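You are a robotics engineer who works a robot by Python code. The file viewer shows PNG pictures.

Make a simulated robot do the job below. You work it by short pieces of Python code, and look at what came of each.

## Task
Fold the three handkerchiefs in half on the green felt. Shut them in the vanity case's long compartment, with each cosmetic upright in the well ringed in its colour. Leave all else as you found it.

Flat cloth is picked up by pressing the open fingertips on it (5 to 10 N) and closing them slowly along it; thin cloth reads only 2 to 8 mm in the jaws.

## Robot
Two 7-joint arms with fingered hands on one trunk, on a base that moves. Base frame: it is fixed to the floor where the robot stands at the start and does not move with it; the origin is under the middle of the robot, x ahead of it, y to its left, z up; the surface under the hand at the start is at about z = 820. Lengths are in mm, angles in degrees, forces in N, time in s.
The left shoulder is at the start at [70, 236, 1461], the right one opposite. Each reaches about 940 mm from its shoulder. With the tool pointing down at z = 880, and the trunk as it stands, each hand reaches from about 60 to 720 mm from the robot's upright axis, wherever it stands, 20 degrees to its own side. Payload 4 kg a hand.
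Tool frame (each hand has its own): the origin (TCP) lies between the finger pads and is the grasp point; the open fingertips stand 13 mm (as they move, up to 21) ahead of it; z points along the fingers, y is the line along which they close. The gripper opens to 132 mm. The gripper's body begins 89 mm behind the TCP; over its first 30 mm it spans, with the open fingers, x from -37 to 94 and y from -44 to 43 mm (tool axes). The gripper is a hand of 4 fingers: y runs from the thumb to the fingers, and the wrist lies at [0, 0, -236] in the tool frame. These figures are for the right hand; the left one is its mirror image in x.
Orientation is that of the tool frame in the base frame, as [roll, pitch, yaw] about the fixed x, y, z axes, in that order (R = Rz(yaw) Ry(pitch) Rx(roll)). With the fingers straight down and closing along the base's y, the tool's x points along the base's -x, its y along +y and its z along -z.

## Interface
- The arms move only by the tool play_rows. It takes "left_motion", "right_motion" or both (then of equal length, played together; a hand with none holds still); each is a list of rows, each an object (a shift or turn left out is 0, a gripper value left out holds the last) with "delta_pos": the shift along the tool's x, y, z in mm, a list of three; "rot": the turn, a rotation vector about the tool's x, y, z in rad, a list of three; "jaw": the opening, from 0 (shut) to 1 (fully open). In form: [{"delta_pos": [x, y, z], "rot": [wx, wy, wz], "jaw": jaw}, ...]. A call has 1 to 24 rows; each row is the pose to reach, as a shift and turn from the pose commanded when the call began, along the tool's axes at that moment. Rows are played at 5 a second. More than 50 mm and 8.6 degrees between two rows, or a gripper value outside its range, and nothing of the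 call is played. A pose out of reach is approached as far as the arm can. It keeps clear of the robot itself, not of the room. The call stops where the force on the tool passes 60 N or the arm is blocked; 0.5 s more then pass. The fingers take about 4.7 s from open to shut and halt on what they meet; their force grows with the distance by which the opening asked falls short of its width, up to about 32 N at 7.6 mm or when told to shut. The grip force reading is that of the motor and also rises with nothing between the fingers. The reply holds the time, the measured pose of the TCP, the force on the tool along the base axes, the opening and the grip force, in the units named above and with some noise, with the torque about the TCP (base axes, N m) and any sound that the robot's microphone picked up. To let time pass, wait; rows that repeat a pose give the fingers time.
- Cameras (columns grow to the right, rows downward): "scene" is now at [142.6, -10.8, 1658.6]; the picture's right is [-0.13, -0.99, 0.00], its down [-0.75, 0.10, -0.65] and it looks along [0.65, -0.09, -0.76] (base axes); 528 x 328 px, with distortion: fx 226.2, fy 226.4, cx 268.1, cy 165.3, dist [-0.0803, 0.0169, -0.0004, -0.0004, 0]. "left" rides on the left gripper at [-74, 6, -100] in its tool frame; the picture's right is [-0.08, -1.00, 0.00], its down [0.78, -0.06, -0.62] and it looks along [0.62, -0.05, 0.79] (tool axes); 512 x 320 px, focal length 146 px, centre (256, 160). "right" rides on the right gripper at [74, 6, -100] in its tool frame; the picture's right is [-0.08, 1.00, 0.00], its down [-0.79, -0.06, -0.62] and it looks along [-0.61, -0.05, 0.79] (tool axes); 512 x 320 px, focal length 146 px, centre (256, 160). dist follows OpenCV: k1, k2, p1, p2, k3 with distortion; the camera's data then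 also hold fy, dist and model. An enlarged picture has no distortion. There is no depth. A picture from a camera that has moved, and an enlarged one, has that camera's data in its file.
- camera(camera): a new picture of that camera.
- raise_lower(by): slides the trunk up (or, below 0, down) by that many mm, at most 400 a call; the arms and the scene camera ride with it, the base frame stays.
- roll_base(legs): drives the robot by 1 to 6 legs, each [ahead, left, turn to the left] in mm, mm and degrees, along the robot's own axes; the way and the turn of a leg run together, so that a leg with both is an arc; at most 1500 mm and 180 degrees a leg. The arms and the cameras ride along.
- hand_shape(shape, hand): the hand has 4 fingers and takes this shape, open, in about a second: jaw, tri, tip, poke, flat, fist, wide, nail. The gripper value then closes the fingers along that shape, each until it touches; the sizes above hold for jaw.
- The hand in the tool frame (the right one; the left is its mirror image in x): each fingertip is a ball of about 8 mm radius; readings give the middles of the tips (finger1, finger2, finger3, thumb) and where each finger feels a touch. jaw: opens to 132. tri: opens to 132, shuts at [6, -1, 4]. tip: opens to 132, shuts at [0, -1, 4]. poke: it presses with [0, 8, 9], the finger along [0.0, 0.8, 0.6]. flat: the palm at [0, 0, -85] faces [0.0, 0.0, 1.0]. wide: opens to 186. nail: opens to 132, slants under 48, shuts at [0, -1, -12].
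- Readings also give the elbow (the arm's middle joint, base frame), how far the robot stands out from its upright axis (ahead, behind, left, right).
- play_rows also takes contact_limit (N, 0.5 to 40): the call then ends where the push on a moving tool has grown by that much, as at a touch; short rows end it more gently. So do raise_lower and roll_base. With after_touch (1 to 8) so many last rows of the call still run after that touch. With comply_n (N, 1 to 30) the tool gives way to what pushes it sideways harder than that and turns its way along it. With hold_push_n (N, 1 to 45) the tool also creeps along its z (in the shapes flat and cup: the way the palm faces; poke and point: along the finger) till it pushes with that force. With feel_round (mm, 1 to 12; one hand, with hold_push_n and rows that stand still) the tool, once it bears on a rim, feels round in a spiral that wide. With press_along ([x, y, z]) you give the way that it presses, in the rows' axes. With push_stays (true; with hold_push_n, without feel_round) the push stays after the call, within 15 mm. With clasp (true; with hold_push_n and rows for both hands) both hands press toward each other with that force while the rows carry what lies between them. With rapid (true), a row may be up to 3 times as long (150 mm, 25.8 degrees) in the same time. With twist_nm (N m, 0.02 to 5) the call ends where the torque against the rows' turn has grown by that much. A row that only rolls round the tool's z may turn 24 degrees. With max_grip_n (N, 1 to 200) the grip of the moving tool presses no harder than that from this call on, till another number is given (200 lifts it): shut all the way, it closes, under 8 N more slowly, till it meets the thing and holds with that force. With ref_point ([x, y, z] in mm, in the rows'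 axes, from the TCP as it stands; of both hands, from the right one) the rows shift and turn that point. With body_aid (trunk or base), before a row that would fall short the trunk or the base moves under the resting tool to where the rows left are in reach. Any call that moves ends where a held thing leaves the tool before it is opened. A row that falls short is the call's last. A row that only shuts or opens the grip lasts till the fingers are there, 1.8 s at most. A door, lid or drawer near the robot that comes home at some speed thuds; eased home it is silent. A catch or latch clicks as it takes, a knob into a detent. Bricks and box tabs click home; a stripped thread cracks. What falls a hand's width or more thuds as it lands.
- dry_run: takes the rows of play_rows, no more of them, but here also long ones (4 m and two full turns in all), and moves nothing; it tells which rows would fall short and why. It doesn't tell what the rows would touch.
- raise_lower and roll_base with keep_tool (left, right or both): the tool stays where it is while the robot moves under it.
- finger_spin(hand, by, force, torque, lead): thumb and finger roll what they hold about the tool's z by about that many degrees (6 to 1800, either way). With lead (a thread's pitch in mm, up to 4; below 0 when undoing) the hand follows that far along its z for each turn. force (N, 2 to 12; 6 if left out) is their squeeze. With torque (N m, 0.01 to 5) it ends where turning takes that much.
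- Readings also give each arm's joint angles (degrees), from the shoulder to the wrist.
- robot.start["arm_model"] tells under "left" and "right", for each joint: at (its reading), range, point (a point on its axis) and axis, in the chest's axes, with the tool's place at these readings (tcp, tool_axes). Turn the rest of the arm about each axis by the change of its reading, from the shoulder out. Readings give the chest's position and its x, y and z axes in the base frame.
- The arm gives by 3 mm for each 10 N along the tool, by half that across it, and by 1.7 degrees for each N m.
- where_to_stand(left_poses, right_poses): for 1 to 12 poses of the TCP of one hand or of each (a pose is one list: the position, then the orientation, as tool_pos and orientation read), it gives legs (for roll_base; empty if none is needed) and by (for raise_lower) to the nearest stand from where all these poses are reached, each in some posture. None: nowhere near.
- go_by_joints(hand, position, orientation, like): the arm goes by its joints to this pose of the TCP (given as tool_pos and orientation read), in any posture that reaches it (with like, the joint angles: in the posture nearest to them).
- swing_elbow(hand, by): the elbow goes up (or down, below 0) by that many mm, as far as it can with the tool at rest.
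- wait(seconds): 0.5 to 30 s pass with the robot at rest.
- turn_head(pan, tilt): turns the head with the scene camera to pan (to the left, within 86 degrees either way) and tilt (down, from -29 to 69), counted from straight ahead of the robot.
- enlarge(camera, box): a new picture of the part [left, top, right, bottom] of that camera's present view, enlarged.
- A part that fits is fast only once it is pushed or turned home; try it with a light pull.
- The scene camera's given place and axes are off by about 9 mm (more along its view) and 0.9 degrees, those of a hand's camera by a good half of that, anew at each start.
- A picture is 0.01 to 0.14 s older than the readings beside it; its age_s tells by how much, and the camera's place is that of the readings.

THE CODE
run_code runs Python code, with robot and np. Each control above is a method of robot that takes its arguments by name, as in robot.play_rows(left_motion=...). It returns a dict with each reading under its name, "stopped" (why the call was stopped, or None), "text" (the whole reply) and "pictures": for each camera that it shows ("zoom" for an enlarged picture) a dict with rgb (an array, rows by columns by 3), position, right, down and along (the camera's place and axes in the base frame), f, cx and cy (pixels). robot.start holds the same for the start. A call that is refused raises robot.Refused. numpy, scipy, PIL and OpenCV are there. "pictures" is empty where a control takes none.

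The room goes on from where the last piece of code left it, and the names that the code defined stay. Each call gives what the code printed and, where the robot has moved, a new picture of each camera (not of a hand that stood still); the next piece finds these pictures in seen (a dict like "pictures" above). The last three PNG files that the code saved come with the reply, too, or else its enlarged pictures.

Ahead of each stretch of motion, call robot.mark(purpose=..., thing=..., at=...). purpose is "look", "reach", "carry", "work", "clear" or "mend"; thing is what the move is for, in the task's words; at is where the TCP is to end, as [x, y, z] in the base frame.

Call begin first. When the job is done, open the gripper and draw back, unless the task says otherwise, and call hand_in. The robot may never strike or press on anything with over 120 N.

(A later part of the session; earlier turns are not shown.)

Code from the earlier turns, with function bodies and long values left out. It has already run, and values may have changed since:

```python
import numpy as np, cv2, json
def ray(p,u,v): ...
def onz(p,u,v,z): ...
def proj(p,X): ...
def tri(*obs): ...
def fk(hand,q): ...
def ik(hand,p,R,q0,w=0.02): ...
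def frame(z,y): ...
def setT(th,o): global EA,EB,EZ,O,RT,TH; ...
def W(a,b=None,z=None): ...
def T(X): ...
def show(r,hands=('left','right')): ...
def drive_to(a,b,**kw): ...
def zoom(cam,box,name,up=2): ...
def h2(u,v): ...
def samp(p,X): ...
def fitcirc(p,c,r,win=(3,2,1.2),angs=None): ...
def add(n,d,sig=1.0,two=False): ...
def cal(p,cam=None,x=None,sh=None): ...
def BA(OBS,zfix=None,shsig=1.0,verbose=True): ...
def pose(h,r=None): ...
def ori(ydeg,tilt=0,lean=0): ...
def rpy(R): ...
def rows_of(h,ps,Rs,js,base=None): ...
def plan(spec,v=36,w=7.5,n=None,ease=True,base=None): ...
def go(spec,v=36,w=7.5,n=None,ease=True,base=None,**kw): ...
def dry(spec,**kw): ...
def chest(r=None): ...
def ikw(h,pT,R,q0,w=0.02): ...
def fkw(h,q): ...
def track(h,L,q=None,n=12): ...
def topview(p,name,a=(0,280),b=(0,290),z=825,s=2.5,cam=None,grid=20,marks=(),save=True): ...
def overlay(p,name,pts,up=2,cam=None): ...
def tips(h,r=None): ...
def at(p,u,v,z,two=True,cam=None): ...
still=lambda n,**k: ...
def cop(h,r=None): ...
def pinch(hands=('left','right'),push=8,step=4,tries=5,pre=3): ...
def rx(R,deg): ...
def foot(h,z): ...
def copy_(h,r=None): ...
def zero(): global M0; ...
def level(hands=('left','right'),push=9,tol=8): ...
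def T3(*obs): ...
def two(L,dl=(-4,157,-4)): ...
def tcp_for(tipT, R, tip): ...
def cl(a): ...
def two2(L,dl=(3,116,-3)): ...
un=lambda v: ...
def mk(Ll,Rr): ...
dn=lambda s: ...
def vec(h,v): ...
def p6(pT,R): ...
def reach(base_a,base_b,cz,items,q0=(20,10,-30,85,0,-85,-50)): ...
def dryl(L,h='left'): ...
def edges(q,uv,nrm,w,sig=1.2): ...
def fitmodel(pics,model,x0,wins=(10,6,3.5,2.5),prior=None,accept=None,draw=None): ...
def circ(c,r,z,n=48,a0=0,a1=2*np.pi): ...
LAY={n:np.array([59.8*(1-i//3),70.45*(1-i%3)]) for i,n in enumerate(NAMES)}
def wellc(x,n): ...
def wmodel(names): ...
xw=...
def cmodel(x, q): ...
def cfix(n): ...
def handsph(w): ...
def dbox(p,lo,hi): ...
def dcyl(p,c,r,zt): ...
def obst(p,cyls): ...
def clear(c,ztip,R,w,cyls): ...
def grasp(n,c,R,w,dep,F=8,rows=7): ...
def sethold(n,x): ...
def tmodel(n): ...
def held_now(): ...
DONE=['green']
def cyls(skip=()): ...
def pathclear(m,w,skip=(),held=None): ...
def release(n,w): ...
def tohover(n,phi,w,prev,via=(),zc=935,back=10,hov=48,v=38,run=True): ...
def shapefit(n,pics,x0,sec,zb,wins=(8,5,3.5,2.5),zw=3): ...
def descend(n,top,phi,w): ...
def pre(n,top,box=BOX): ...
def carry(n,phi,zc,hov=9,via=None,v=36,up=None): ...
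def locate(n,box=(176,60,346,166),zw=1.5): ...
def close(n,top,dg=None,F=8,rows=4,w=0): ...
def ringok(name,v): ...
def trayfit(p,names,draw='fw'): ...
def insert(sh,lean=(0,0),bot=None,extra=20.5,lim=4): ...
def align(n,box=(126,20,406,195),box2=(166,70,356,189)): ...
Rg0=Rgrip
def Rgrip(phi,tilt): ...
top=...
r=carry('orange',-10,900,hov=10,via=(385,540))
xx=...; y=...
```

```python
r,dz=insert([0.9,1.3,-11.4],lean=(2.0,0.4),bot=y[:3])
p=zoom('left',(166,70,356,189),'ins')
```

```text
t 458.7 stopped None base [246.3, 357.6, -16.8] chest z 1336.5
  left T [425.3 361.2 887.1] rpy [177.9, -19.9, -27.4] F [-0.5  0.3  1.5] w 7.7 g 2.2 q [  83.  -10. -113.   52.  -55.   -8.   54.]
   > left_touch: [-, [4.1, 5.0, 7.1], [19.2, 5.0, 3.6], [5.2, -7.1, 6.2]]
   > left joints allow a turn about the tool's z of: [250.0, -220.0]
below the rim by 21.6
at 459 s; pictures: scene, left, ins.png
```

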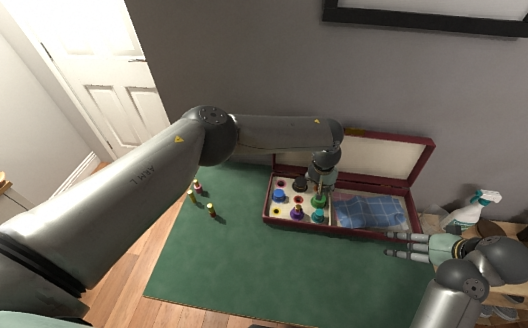

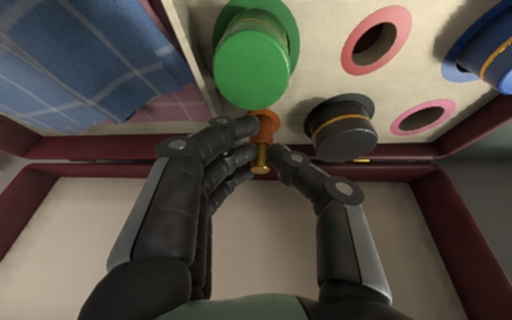

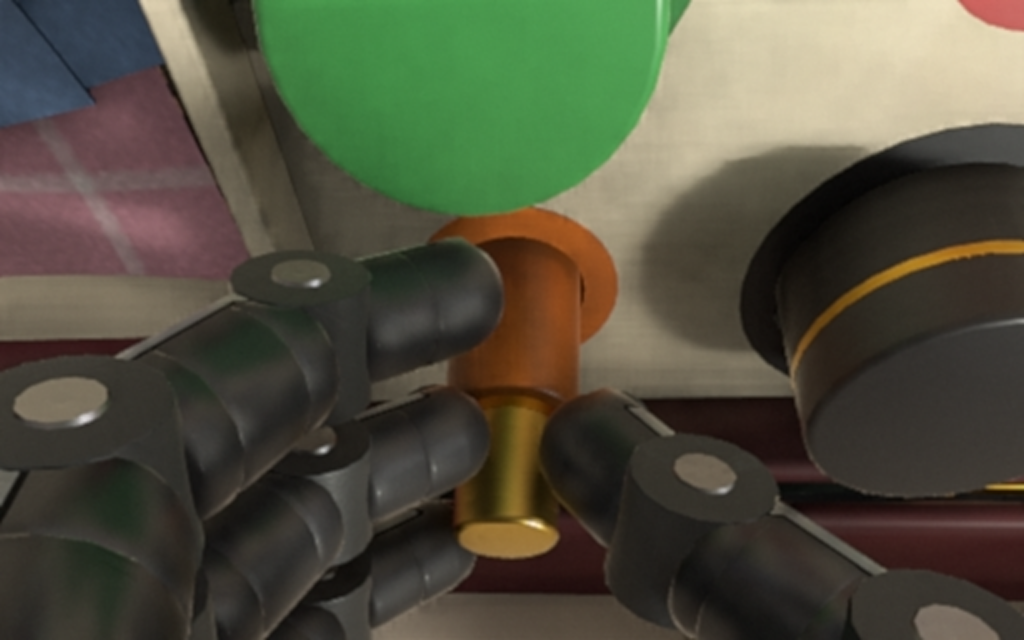

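```python
r=release('orange',30)
p=zoom('left',(166,70,356,189),'rel')
cw=wellc(xx,'orange'); x0=np.r_[cw-[0,0,18],0,0]
y,e,k=fitmodel([p],tmodel('orange'),x0,wins=(8,5,3.5,2.5),prior=lambda y:np.r_[(y[:2]-x0[:2])*3,y[3:]*.3],draw='fc'); print(x0.round(1),y.round(1),e,k)
```

```text
t 460.1 stopped None base [246.3, 357.5, -16.8] chest z 1336.5
  left T [425.6 361.3 886.8] rpy [177.8, -19.9, -27.4] F [0.2 0.3 0.3] w 29.7 g 0.1 q [  83.  -10. -113.   52.  -55.   -8.   54.]
   > left joints allow a turn about the tool's z of: [250.0, -220.0]
[[-23.   22.7   5. ]
 [  0.3  23.3   5.3]
 [ 21.9  22.7   5.1]
 [  0.3 -24.    4. ]]
[425.6 359.6 829.3   0.    0. ] [425.5 359.  831.5  -4.4   0.4] 0.44 53
at 460 s; pictures: scene, left, rel.png, fc.png
```

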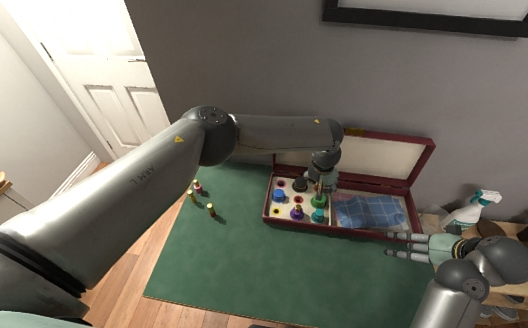

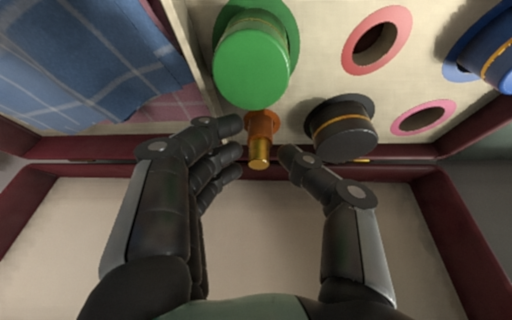

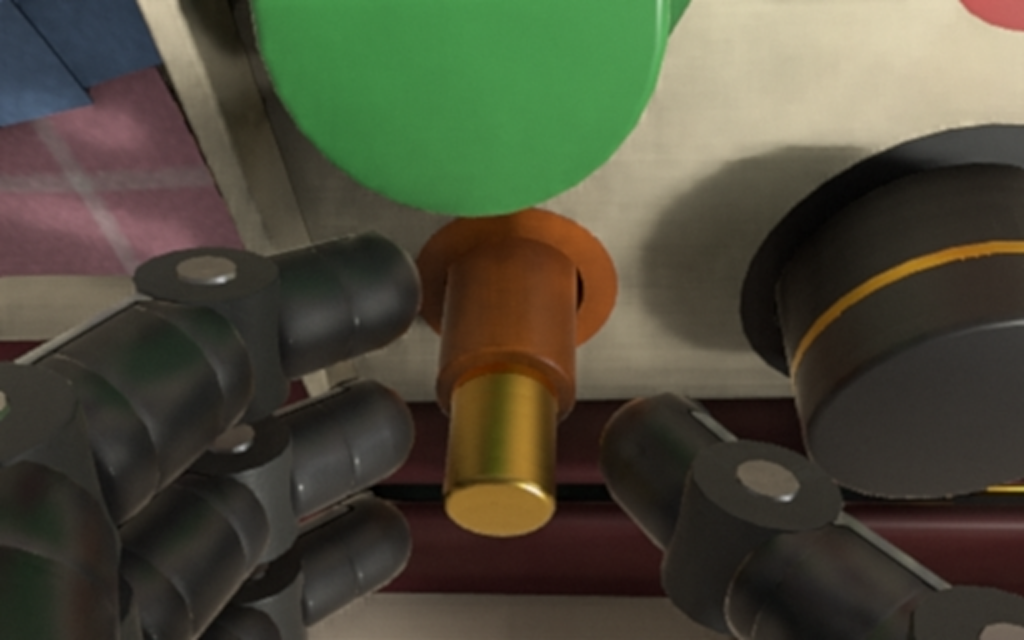

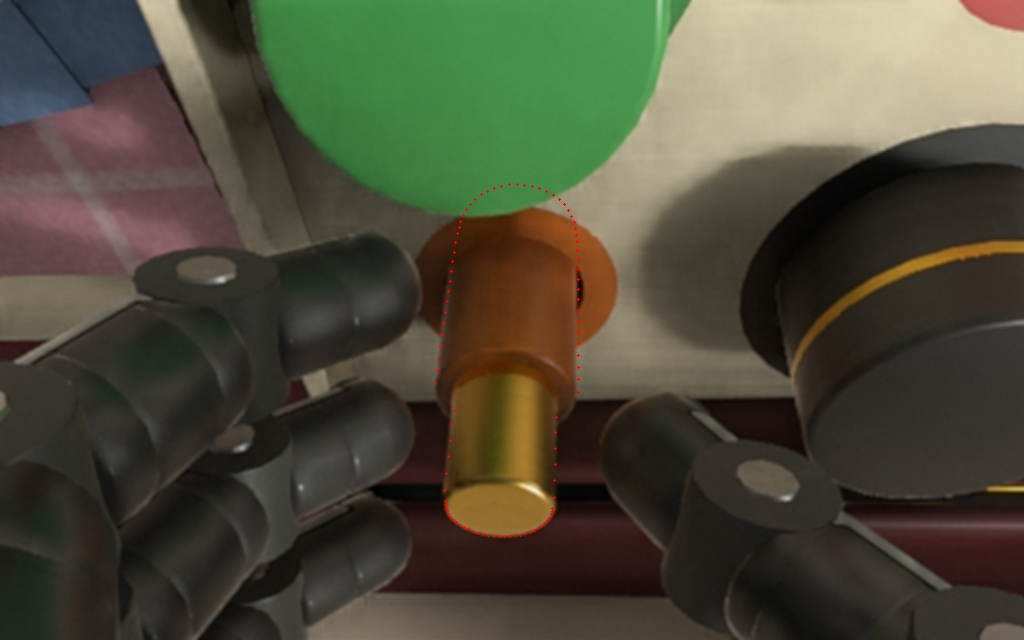

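```python
DONE.append('orange')
r=tohover('pink',0,30,'orange',via=[(405,400,948,.1),(375,640,950,.6)])
if r is not None: top=locate('pink')
```

```text
16 every row is in reach (13.0, 'green', 0)
t 464.4 stopped None base [246.3, 357.6, -16.7] chest z 1337.5
  left T [360.6 810.1 938.8] rpy [177.2, -16.1, -17.3] F [0.2 0.3 0.1] w 30.1 g 0.0 q [  96.   56. -117.   98.  -54.   -8.   39.]
   > left joints allow a turn about the tool's z of: [220.0, -140.0]
pink base at [368.8 806.5 822.2   0.    0. ] 0.45 66 offset [-7.7 -5.9  0.7]
at 464 s; pictures: scene, left, pink_hv.png, fc.png
```

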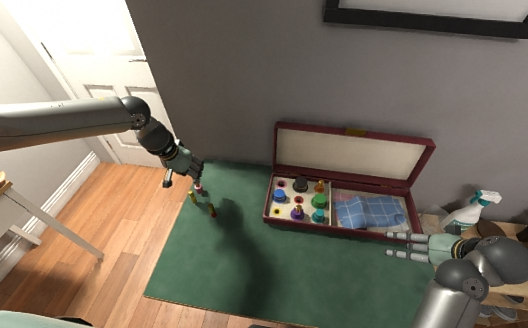

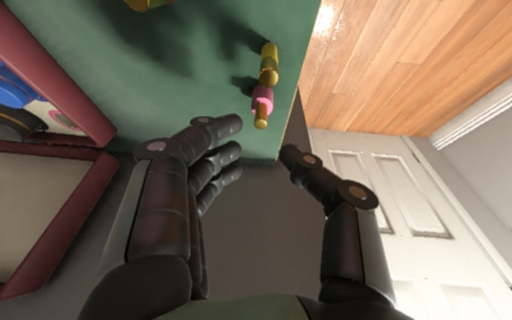

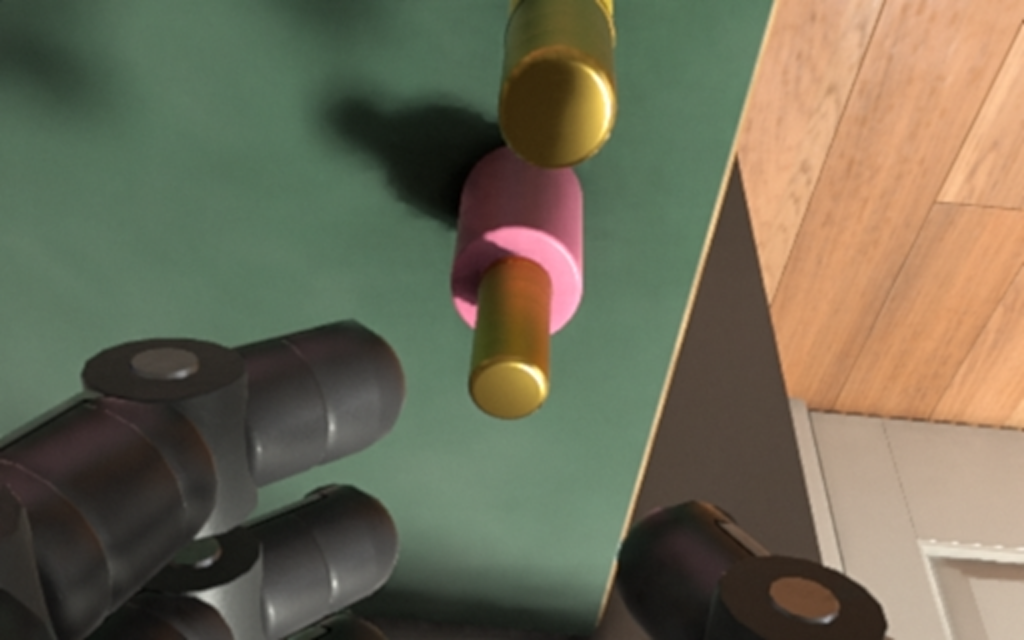

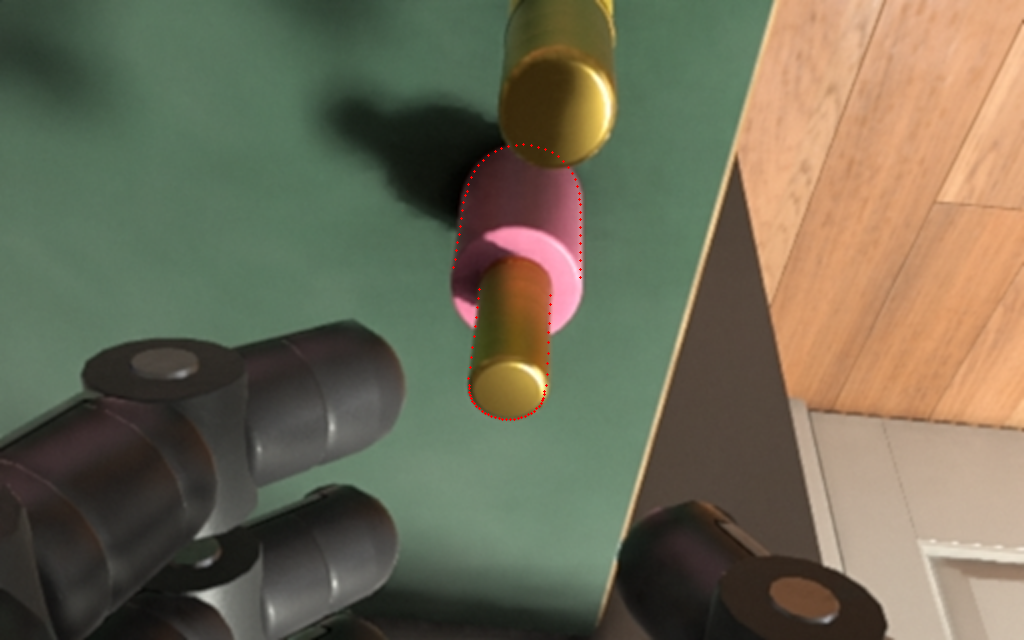

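```python
OFF=np.array([-3.,3.2,4.5])
r=descend('pink',top,0,30)
if r is not None: top,dg=pre('pink',top)
```

```text
(19.4, 'yellow', 3)
t 465.9 stopped None base [246.3, 357.6, -16.8] chest z 1336.7
  left T [370.  809.1 882. ] rpy [177.0, -16.0, -16.8] F [0.2 0.3 0.3] w 30.1 g 0.1 q [  89.   53. -118.   91.  -47.   -8.   37.]
   > left joints allow a turn about the tool's z of: [220.0, -140.0]
top [368.3 805.5 889.6] 0.27 79 grip point off centre by [ 0.4  0.3 -1.5]
at 466 s; pictures: scene, left, pink_pre.png, fc.png
```

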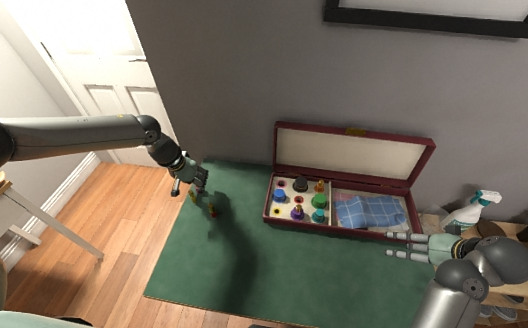

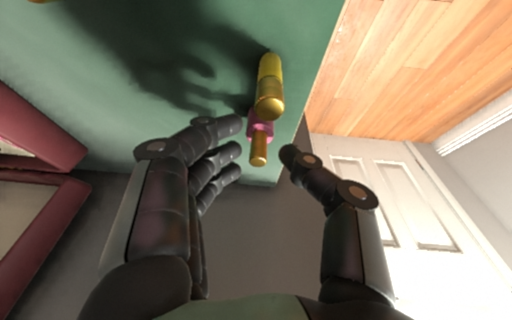

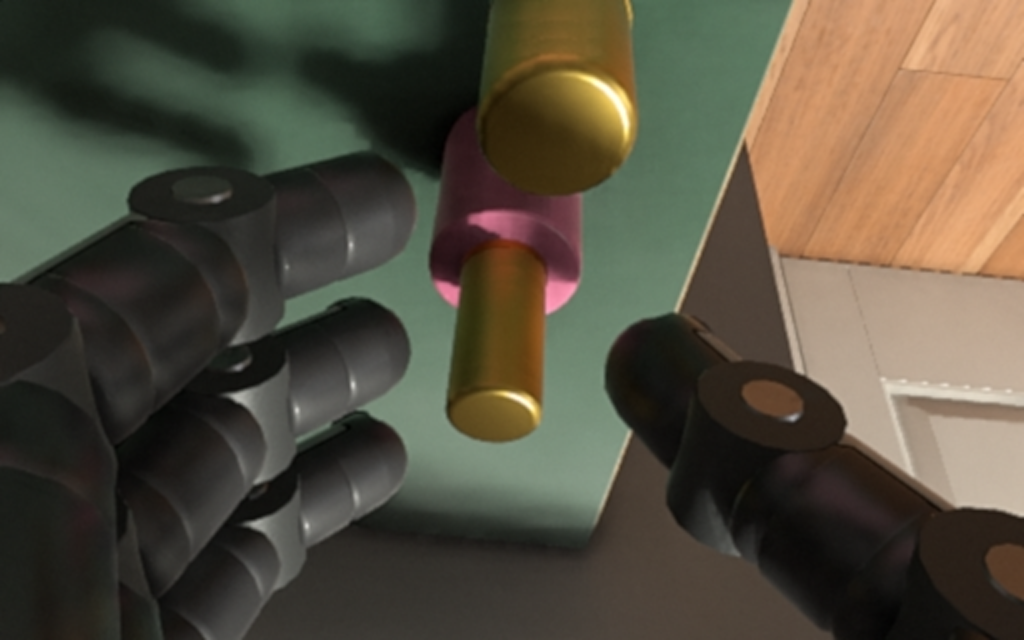

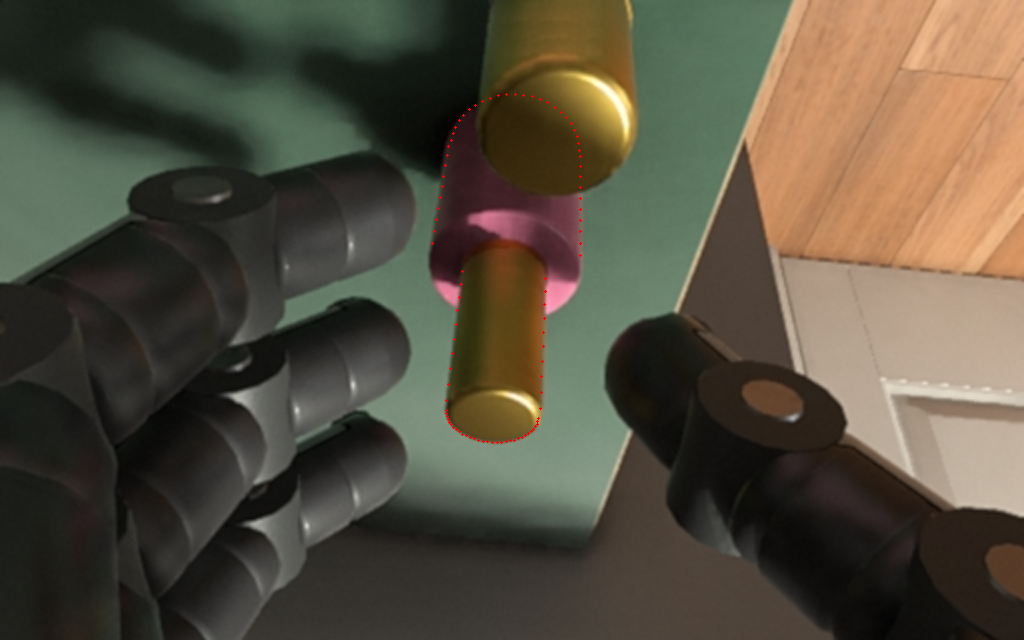

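```python
r,y=close('pink',top,dg,w=4)
```

```text
t 468.1 stopped None base [246.3, 357.5, -16.8] chest z 1336.9
  left T [370.  809.2 881.8] rpy [177.0, -16.0, -16.8] F [0.2 0.1 0.2] w 9.5 g 8.2 q [  89.   53. -118.   91.  -47.   -8.   37.]
   > left_touch: [-, [1.1, 8.7, 5.8], -, [1.1, -5.7, 3.6]]
   > left joints allow a turn about the tool's z of: [220.0, -140.0]
[[-24.    9.    4.2]
 [ -0.1  15.4   6. ]
 [ 23.7   8.    4.7]
 [ -0.1 -13.9   2.9]]
in hand [366.  806.6 823.9   0.1  -1. ] 0.57 58 moved [-2.2  1.1  0.   0.1 -1. ]
at 468 s; pictures: scene, left, pink_in.png, fc.png
```

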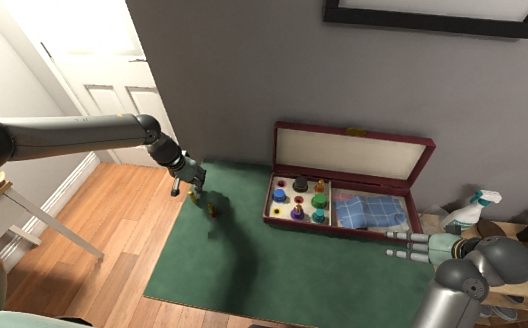

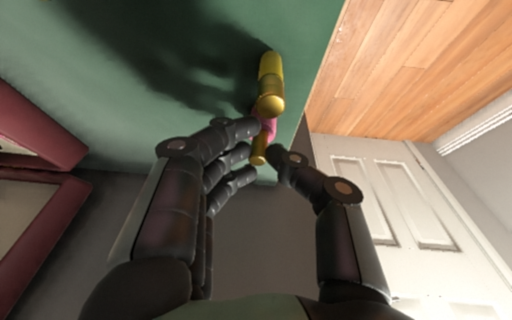

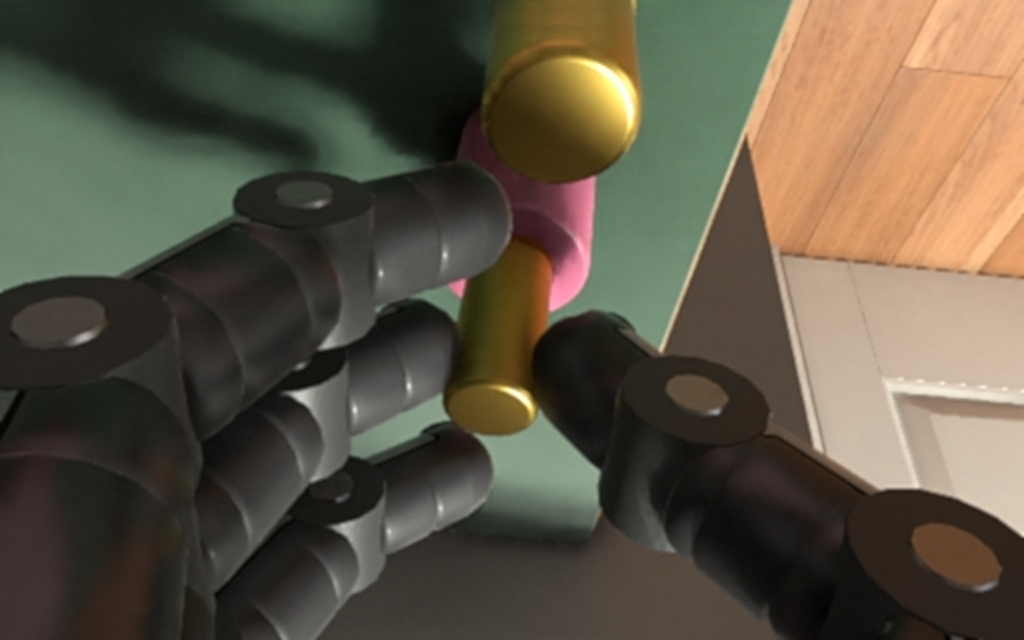

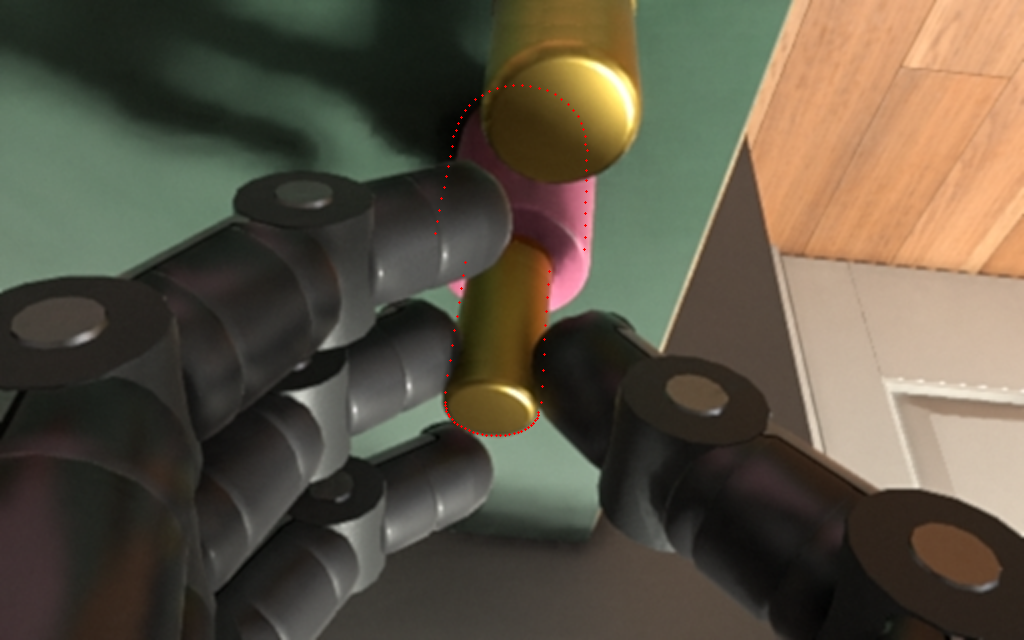

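```python
r=carry('pink',-10,892,hov=10,via=(405,600))
if r is not None:
    c,y,x0,xx=align('pink')
```

```text
13 every row is in reach hand (11.5, 'lid', 12) item (9.4, 12)
t 471.9 stopped None base [246.3, 357.5, -16.8] chest z 1337.2
  left T [432.9 503.2 916. ] rpy [176.9, -15.8, -27.2] F [ 0.3  0.2 -0.4] w 9.7 g 8.3 q [  89.   12. -112.   71.  -56.   -4.   50.]
   > left_touch: [-, [0.9, 9.1, 5.2], -, [1.4, -5.9, 4.4]]
   > left joints allow a turn about the tool's z of: [240.0, -300.0]
tray offset [-7.9 -5.2 -1.5 -0.1] 0.17 124 of 131
held: expected [428.3 501.3 858.1   0.2   0.1] fit [429.4 504.3 858.2  -0.5  -4.1] 0.33 69
well [428.8 500.8 847.9] shift needed [ -0.6  -3.5 -10.3] lean [-0.5 -4.1]
at 472 s; pictures: scene, left, fw.png, hv2.png, fc.png
```

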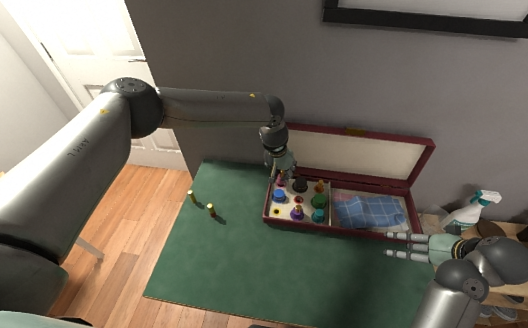

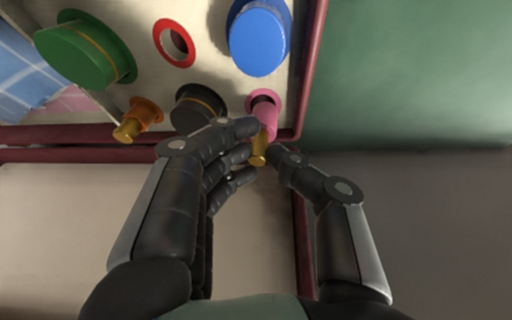

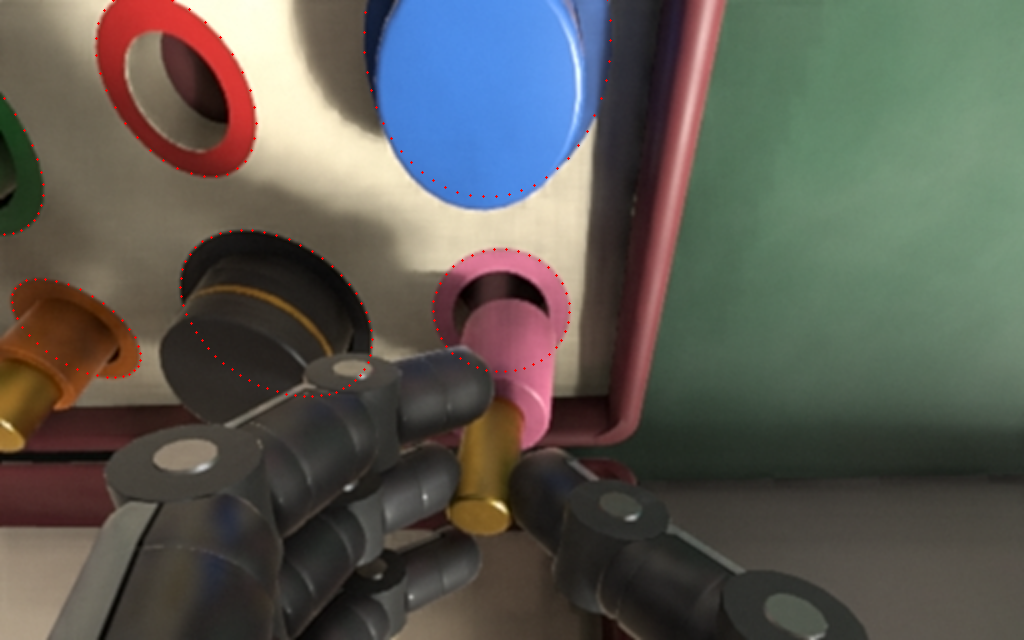

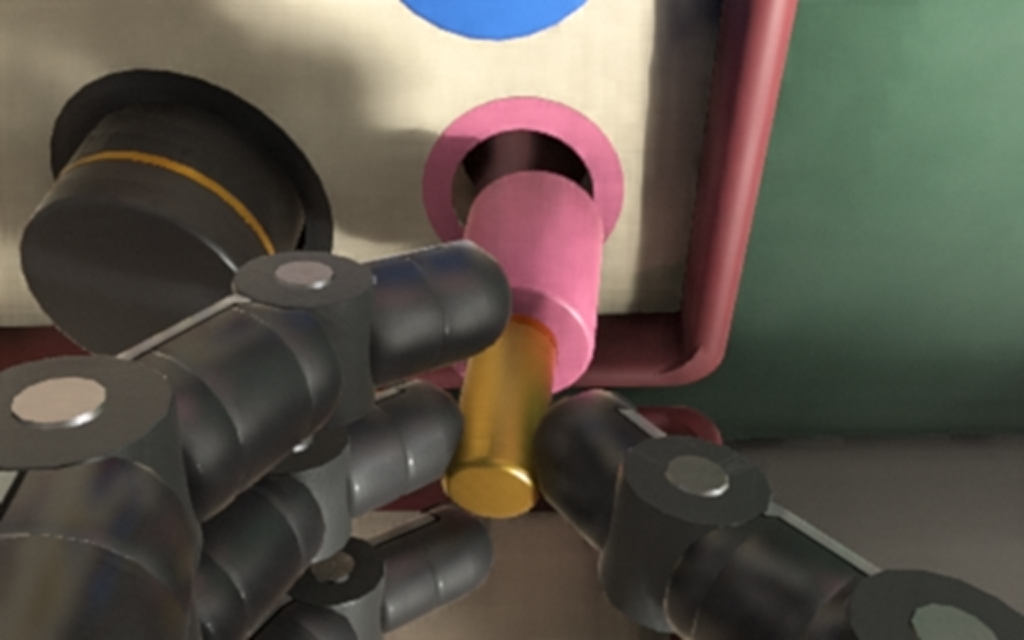

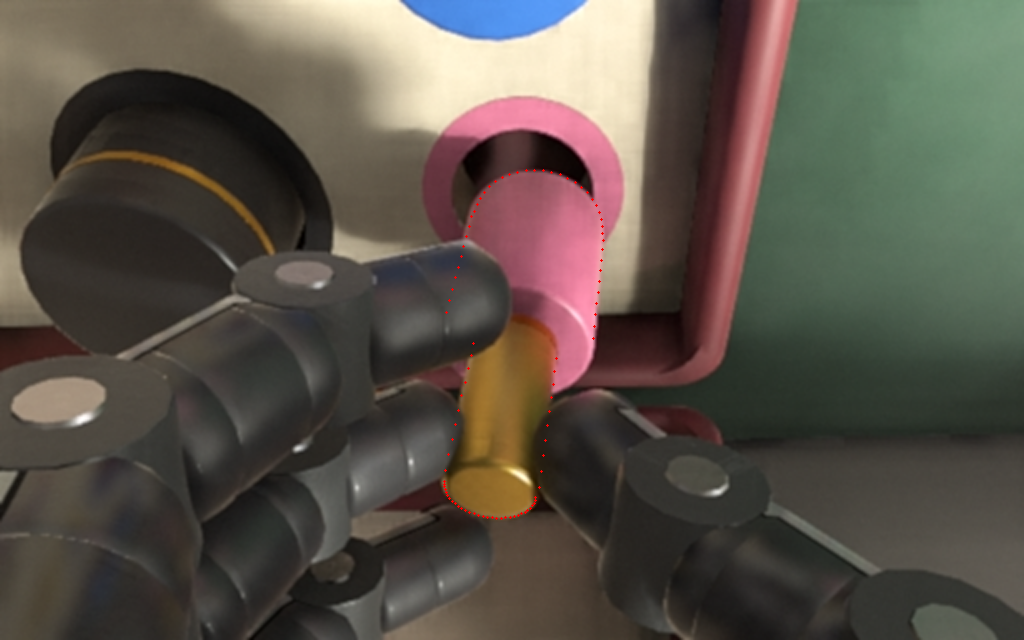

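```python
r,dz=insert([-0.6,-3.5,-10.3],lean=(-0.5,-4.1),bot=y[:3],extra=19.5)
p=zoom('left',(166,70,356,189),'ins')
```

```text
t 474.5 stopped stopped in row 9 (left hand): the force on the tool changed by as much as was asked; the commanded pose now lies on the row's line, as far along as the tool got base [246.3, 357.6, -16.8] chest z 1337.2
  left T [432.7 502.8 889.5] rpy [172.5, -16.0, -26.0] F [-0.3  0.3  1.3] w 9.5 g 7.3 q [  85.   14. -112.   70.  -51.   -4.   48.]
   > left_touch: [-, [1.3, 8.6, 5.3], -, [0.6, -6.2, 3.7]]
   > left joints allow a turn about the tool's z of: [240.0, -250.0]
   > stopped in row 9 (left hand): the force on the tool changed by as much as was asked; the commanded pose now lies on the row's line, as far along as the tool got
below the rim by 16.2
at 474 s; pictures: scene, left, ins.png
```

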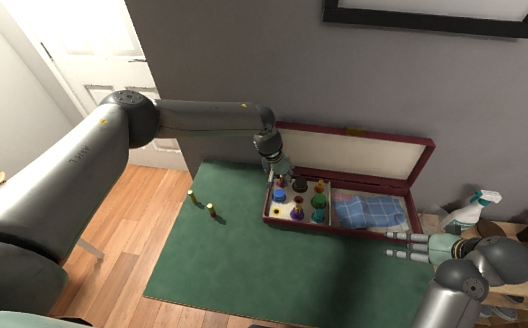

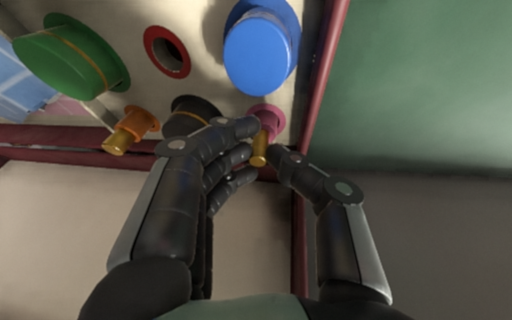

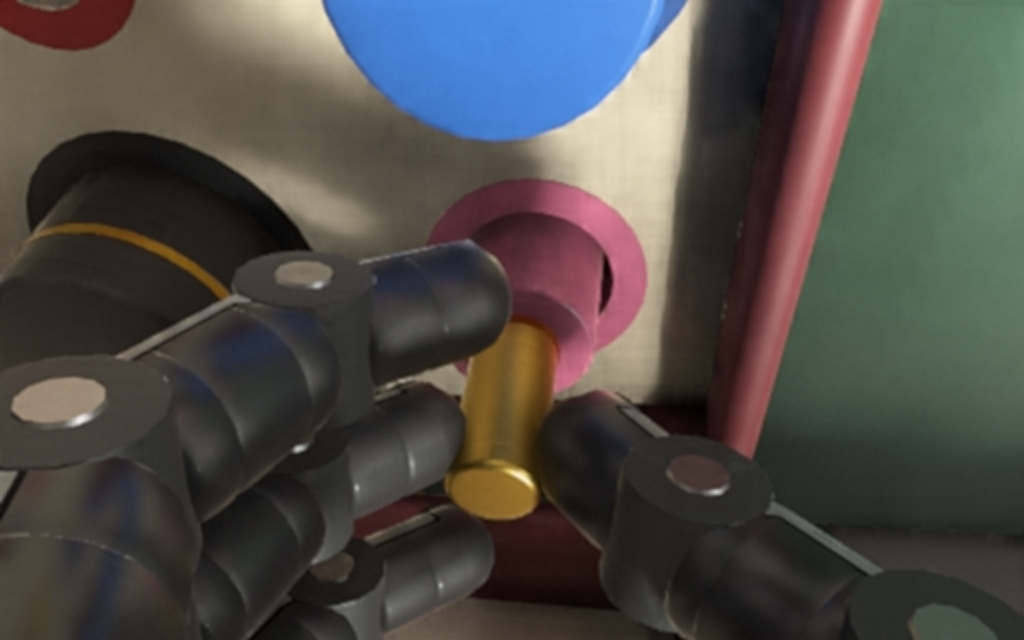

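```python
r=release('pink',30); DONE.append('pink')
p=zoom('left',(166,70,356,189),'rel')
r=tohover('red',0,32,'pink',via=[(400,530,945,.2)])
if r is not None: top=locate('red')
```

```text
t 476.0 stopped None base [246.3, 357.5, -16.8] chest z 1337.2
  left T [432.4 503.2 888.6] rpy [172.5, -16.0, -26.0] F [0.1 0.3 0. ] w 30.6 g 0.1 q [  85.   14. -112.   70.  -51.   -4.   48.]
   > left joints allow a turn about the tool's z of: [240.0, -250.0]
[[-22.4  23.5   4.8]
 [ -0.3  23.7   5.5]
 [ 22.2  21.7   5.1]
 [  0.1 -24.1   3. ]]
11 every row is in reach (12.7, 'lid', 0)
t 479.4 stopped None base [246.3, 357.5, -16.7] chest z 1337.9
  left T [268.9 725.6 939.1] rpy [177.0, -12.2, -17.0] F [0.  0.3 0.1] w 32.3 g 0.0 q [  95.   54. -114.  116.  -62.  -15.   58.]
   > left joints allow a turn about the tool's z of: [230.0, -110.0]
red base at [275.5 721.3 822.4   0.   -0. ] 0.43 80 offset [-8.8 -6.3  0.9]
at 479 s; pictures: scene, left, rel.png, red_hv.png, fc.png
```

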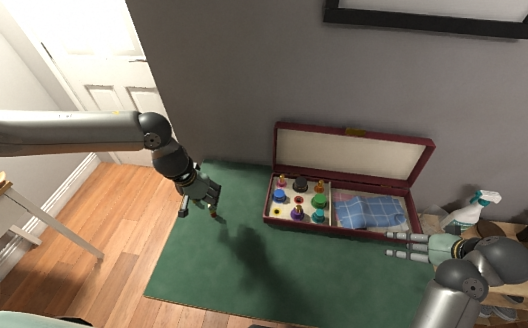

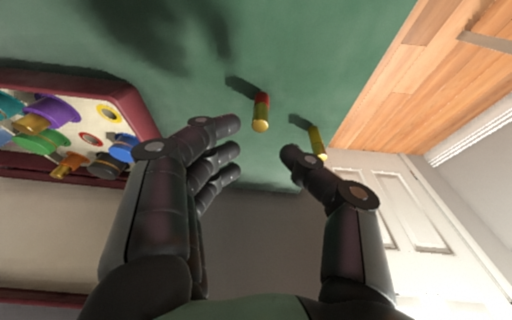

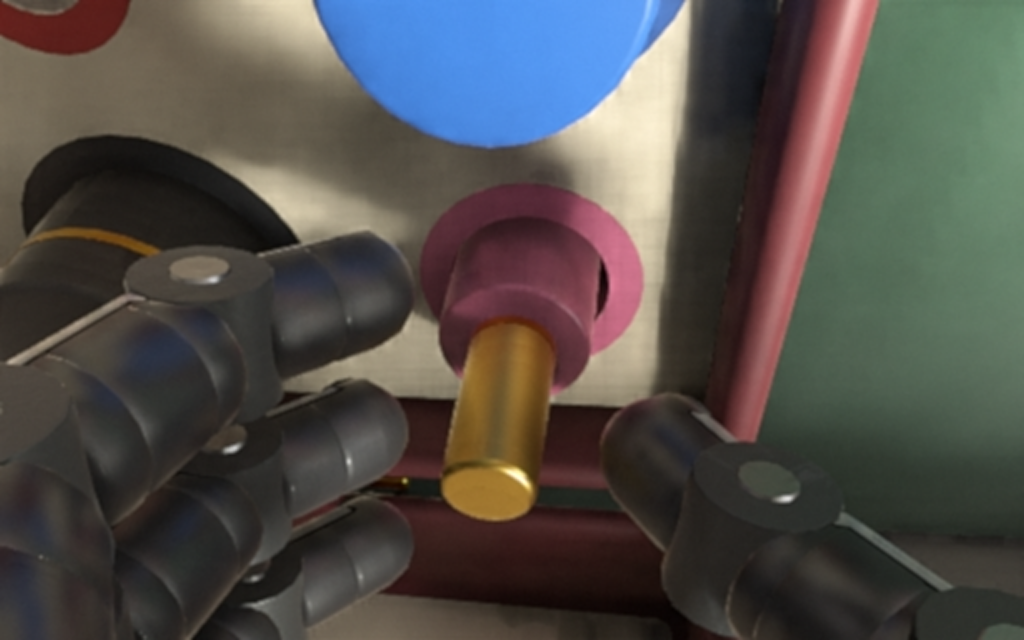

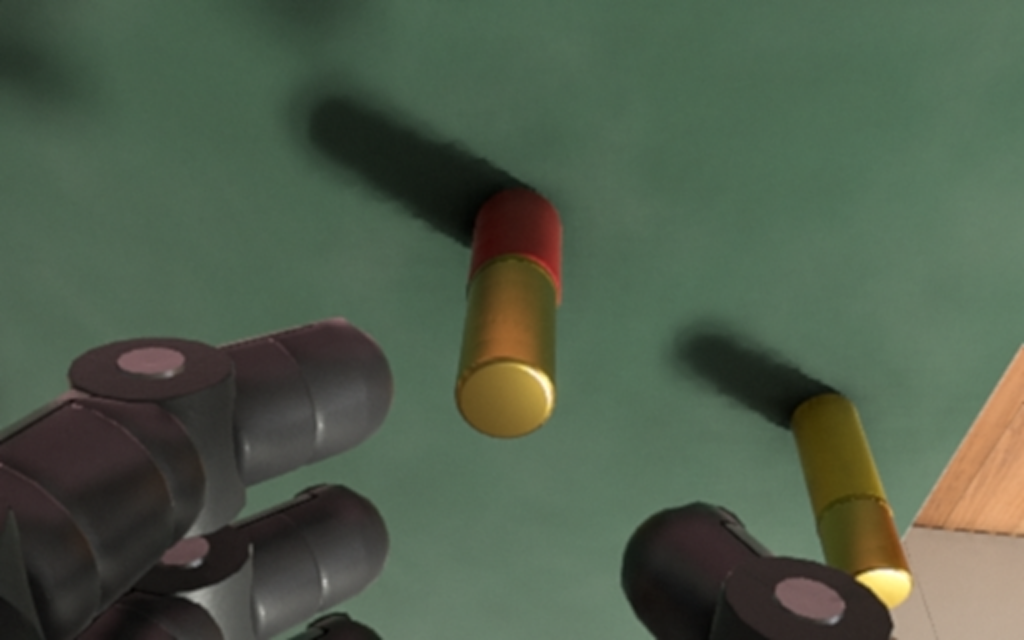

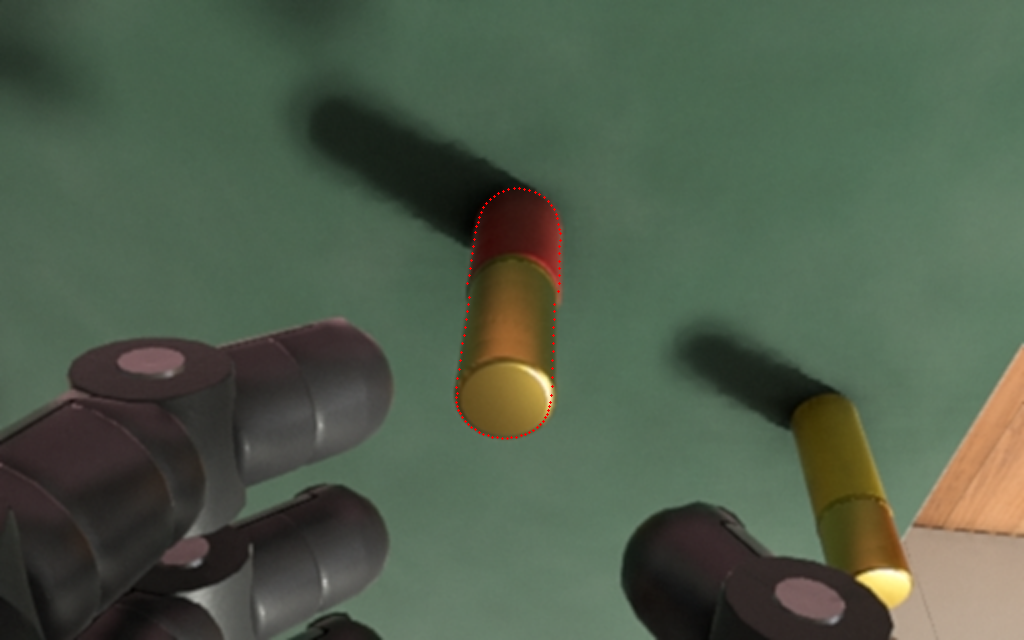

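```python
r=descend('red',top,0,32)
if r is not None: top,dg=pre('red',top)
```

```text
(50.2, 'yellow', 4)
t 480.9 stopped None base [246.3, 357.5, -16.8] chest z 1337.9
  left T [277.1 724.2 882.5] rpy [177.0, -12.0, -17.0] F [0.  0.2 0.2] w 32.3 g 0.2 q [  87.   52. -115.  110.  -55.  -18.   53.]
   > left joints allow a turn about the tool's z of: [230.0, -120.0]
top [274.3 721.2 888.8] 0.36 81 grip point off centre by [-0.8 -0.4 -0.3]
at 481 s; pictures: scene, left, red_pre.png, fc.png
```

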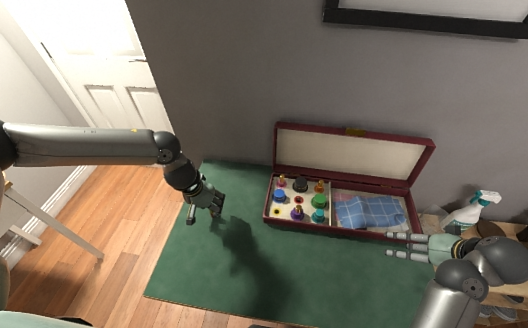

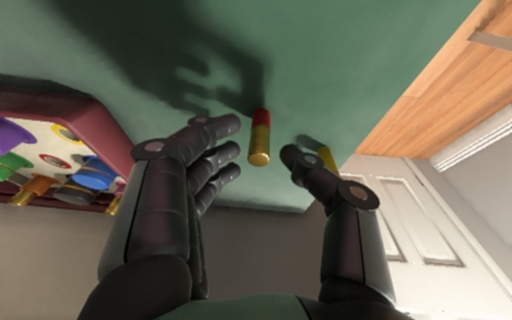

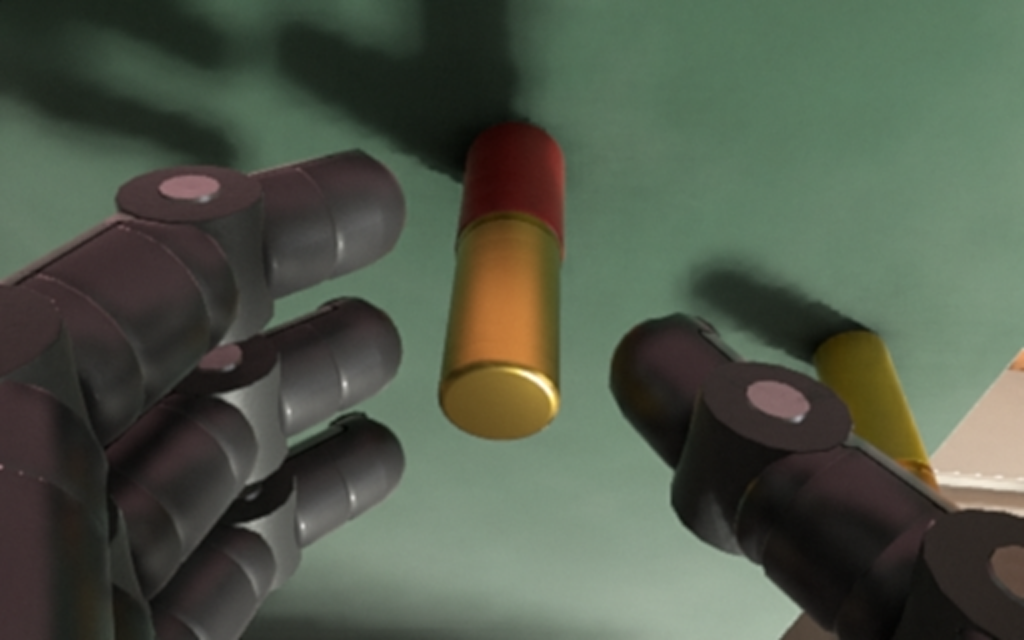

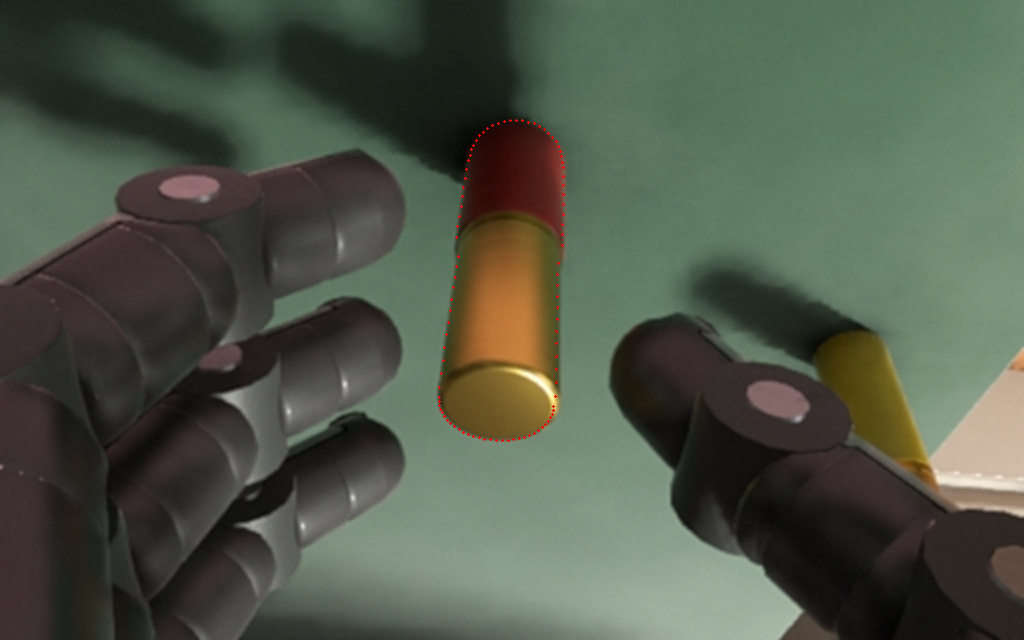

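```python
r,y=close('red',top,dg,w=8)
```

```text
t 482.4 stopped None base [246.3, 357.5, -16.8] chest z 1337.9
  left T [277.5 724.6 882.3] rpy [177.0, -12.0, -17.0] F [0.  0.3 0.3] w 15.0 g 7.9 q [  87.   52. -115.  110.  -55.  -18.   53.]
   > left_touch: [-, [0.8, 11.7, 5.7], -, [1.2, -6.6, 4.3]]
   > left joints allow a turn about the tool's z of: [230.0, -120.0]
[[-23.7  11.7   3.7]
 [  0.3  16.3   5. ]
 [ 22.6  12.1   4.3]
 [ -0.5 -14.2   2.1]]
in hand [275.1 721.2 822.7   0.1  -0.8] 0.81 47 moved [ 0.9  0.   0.   0.1 -0.8]
at 482 s; pictures: scene, left, red_in.png, fc.png
```

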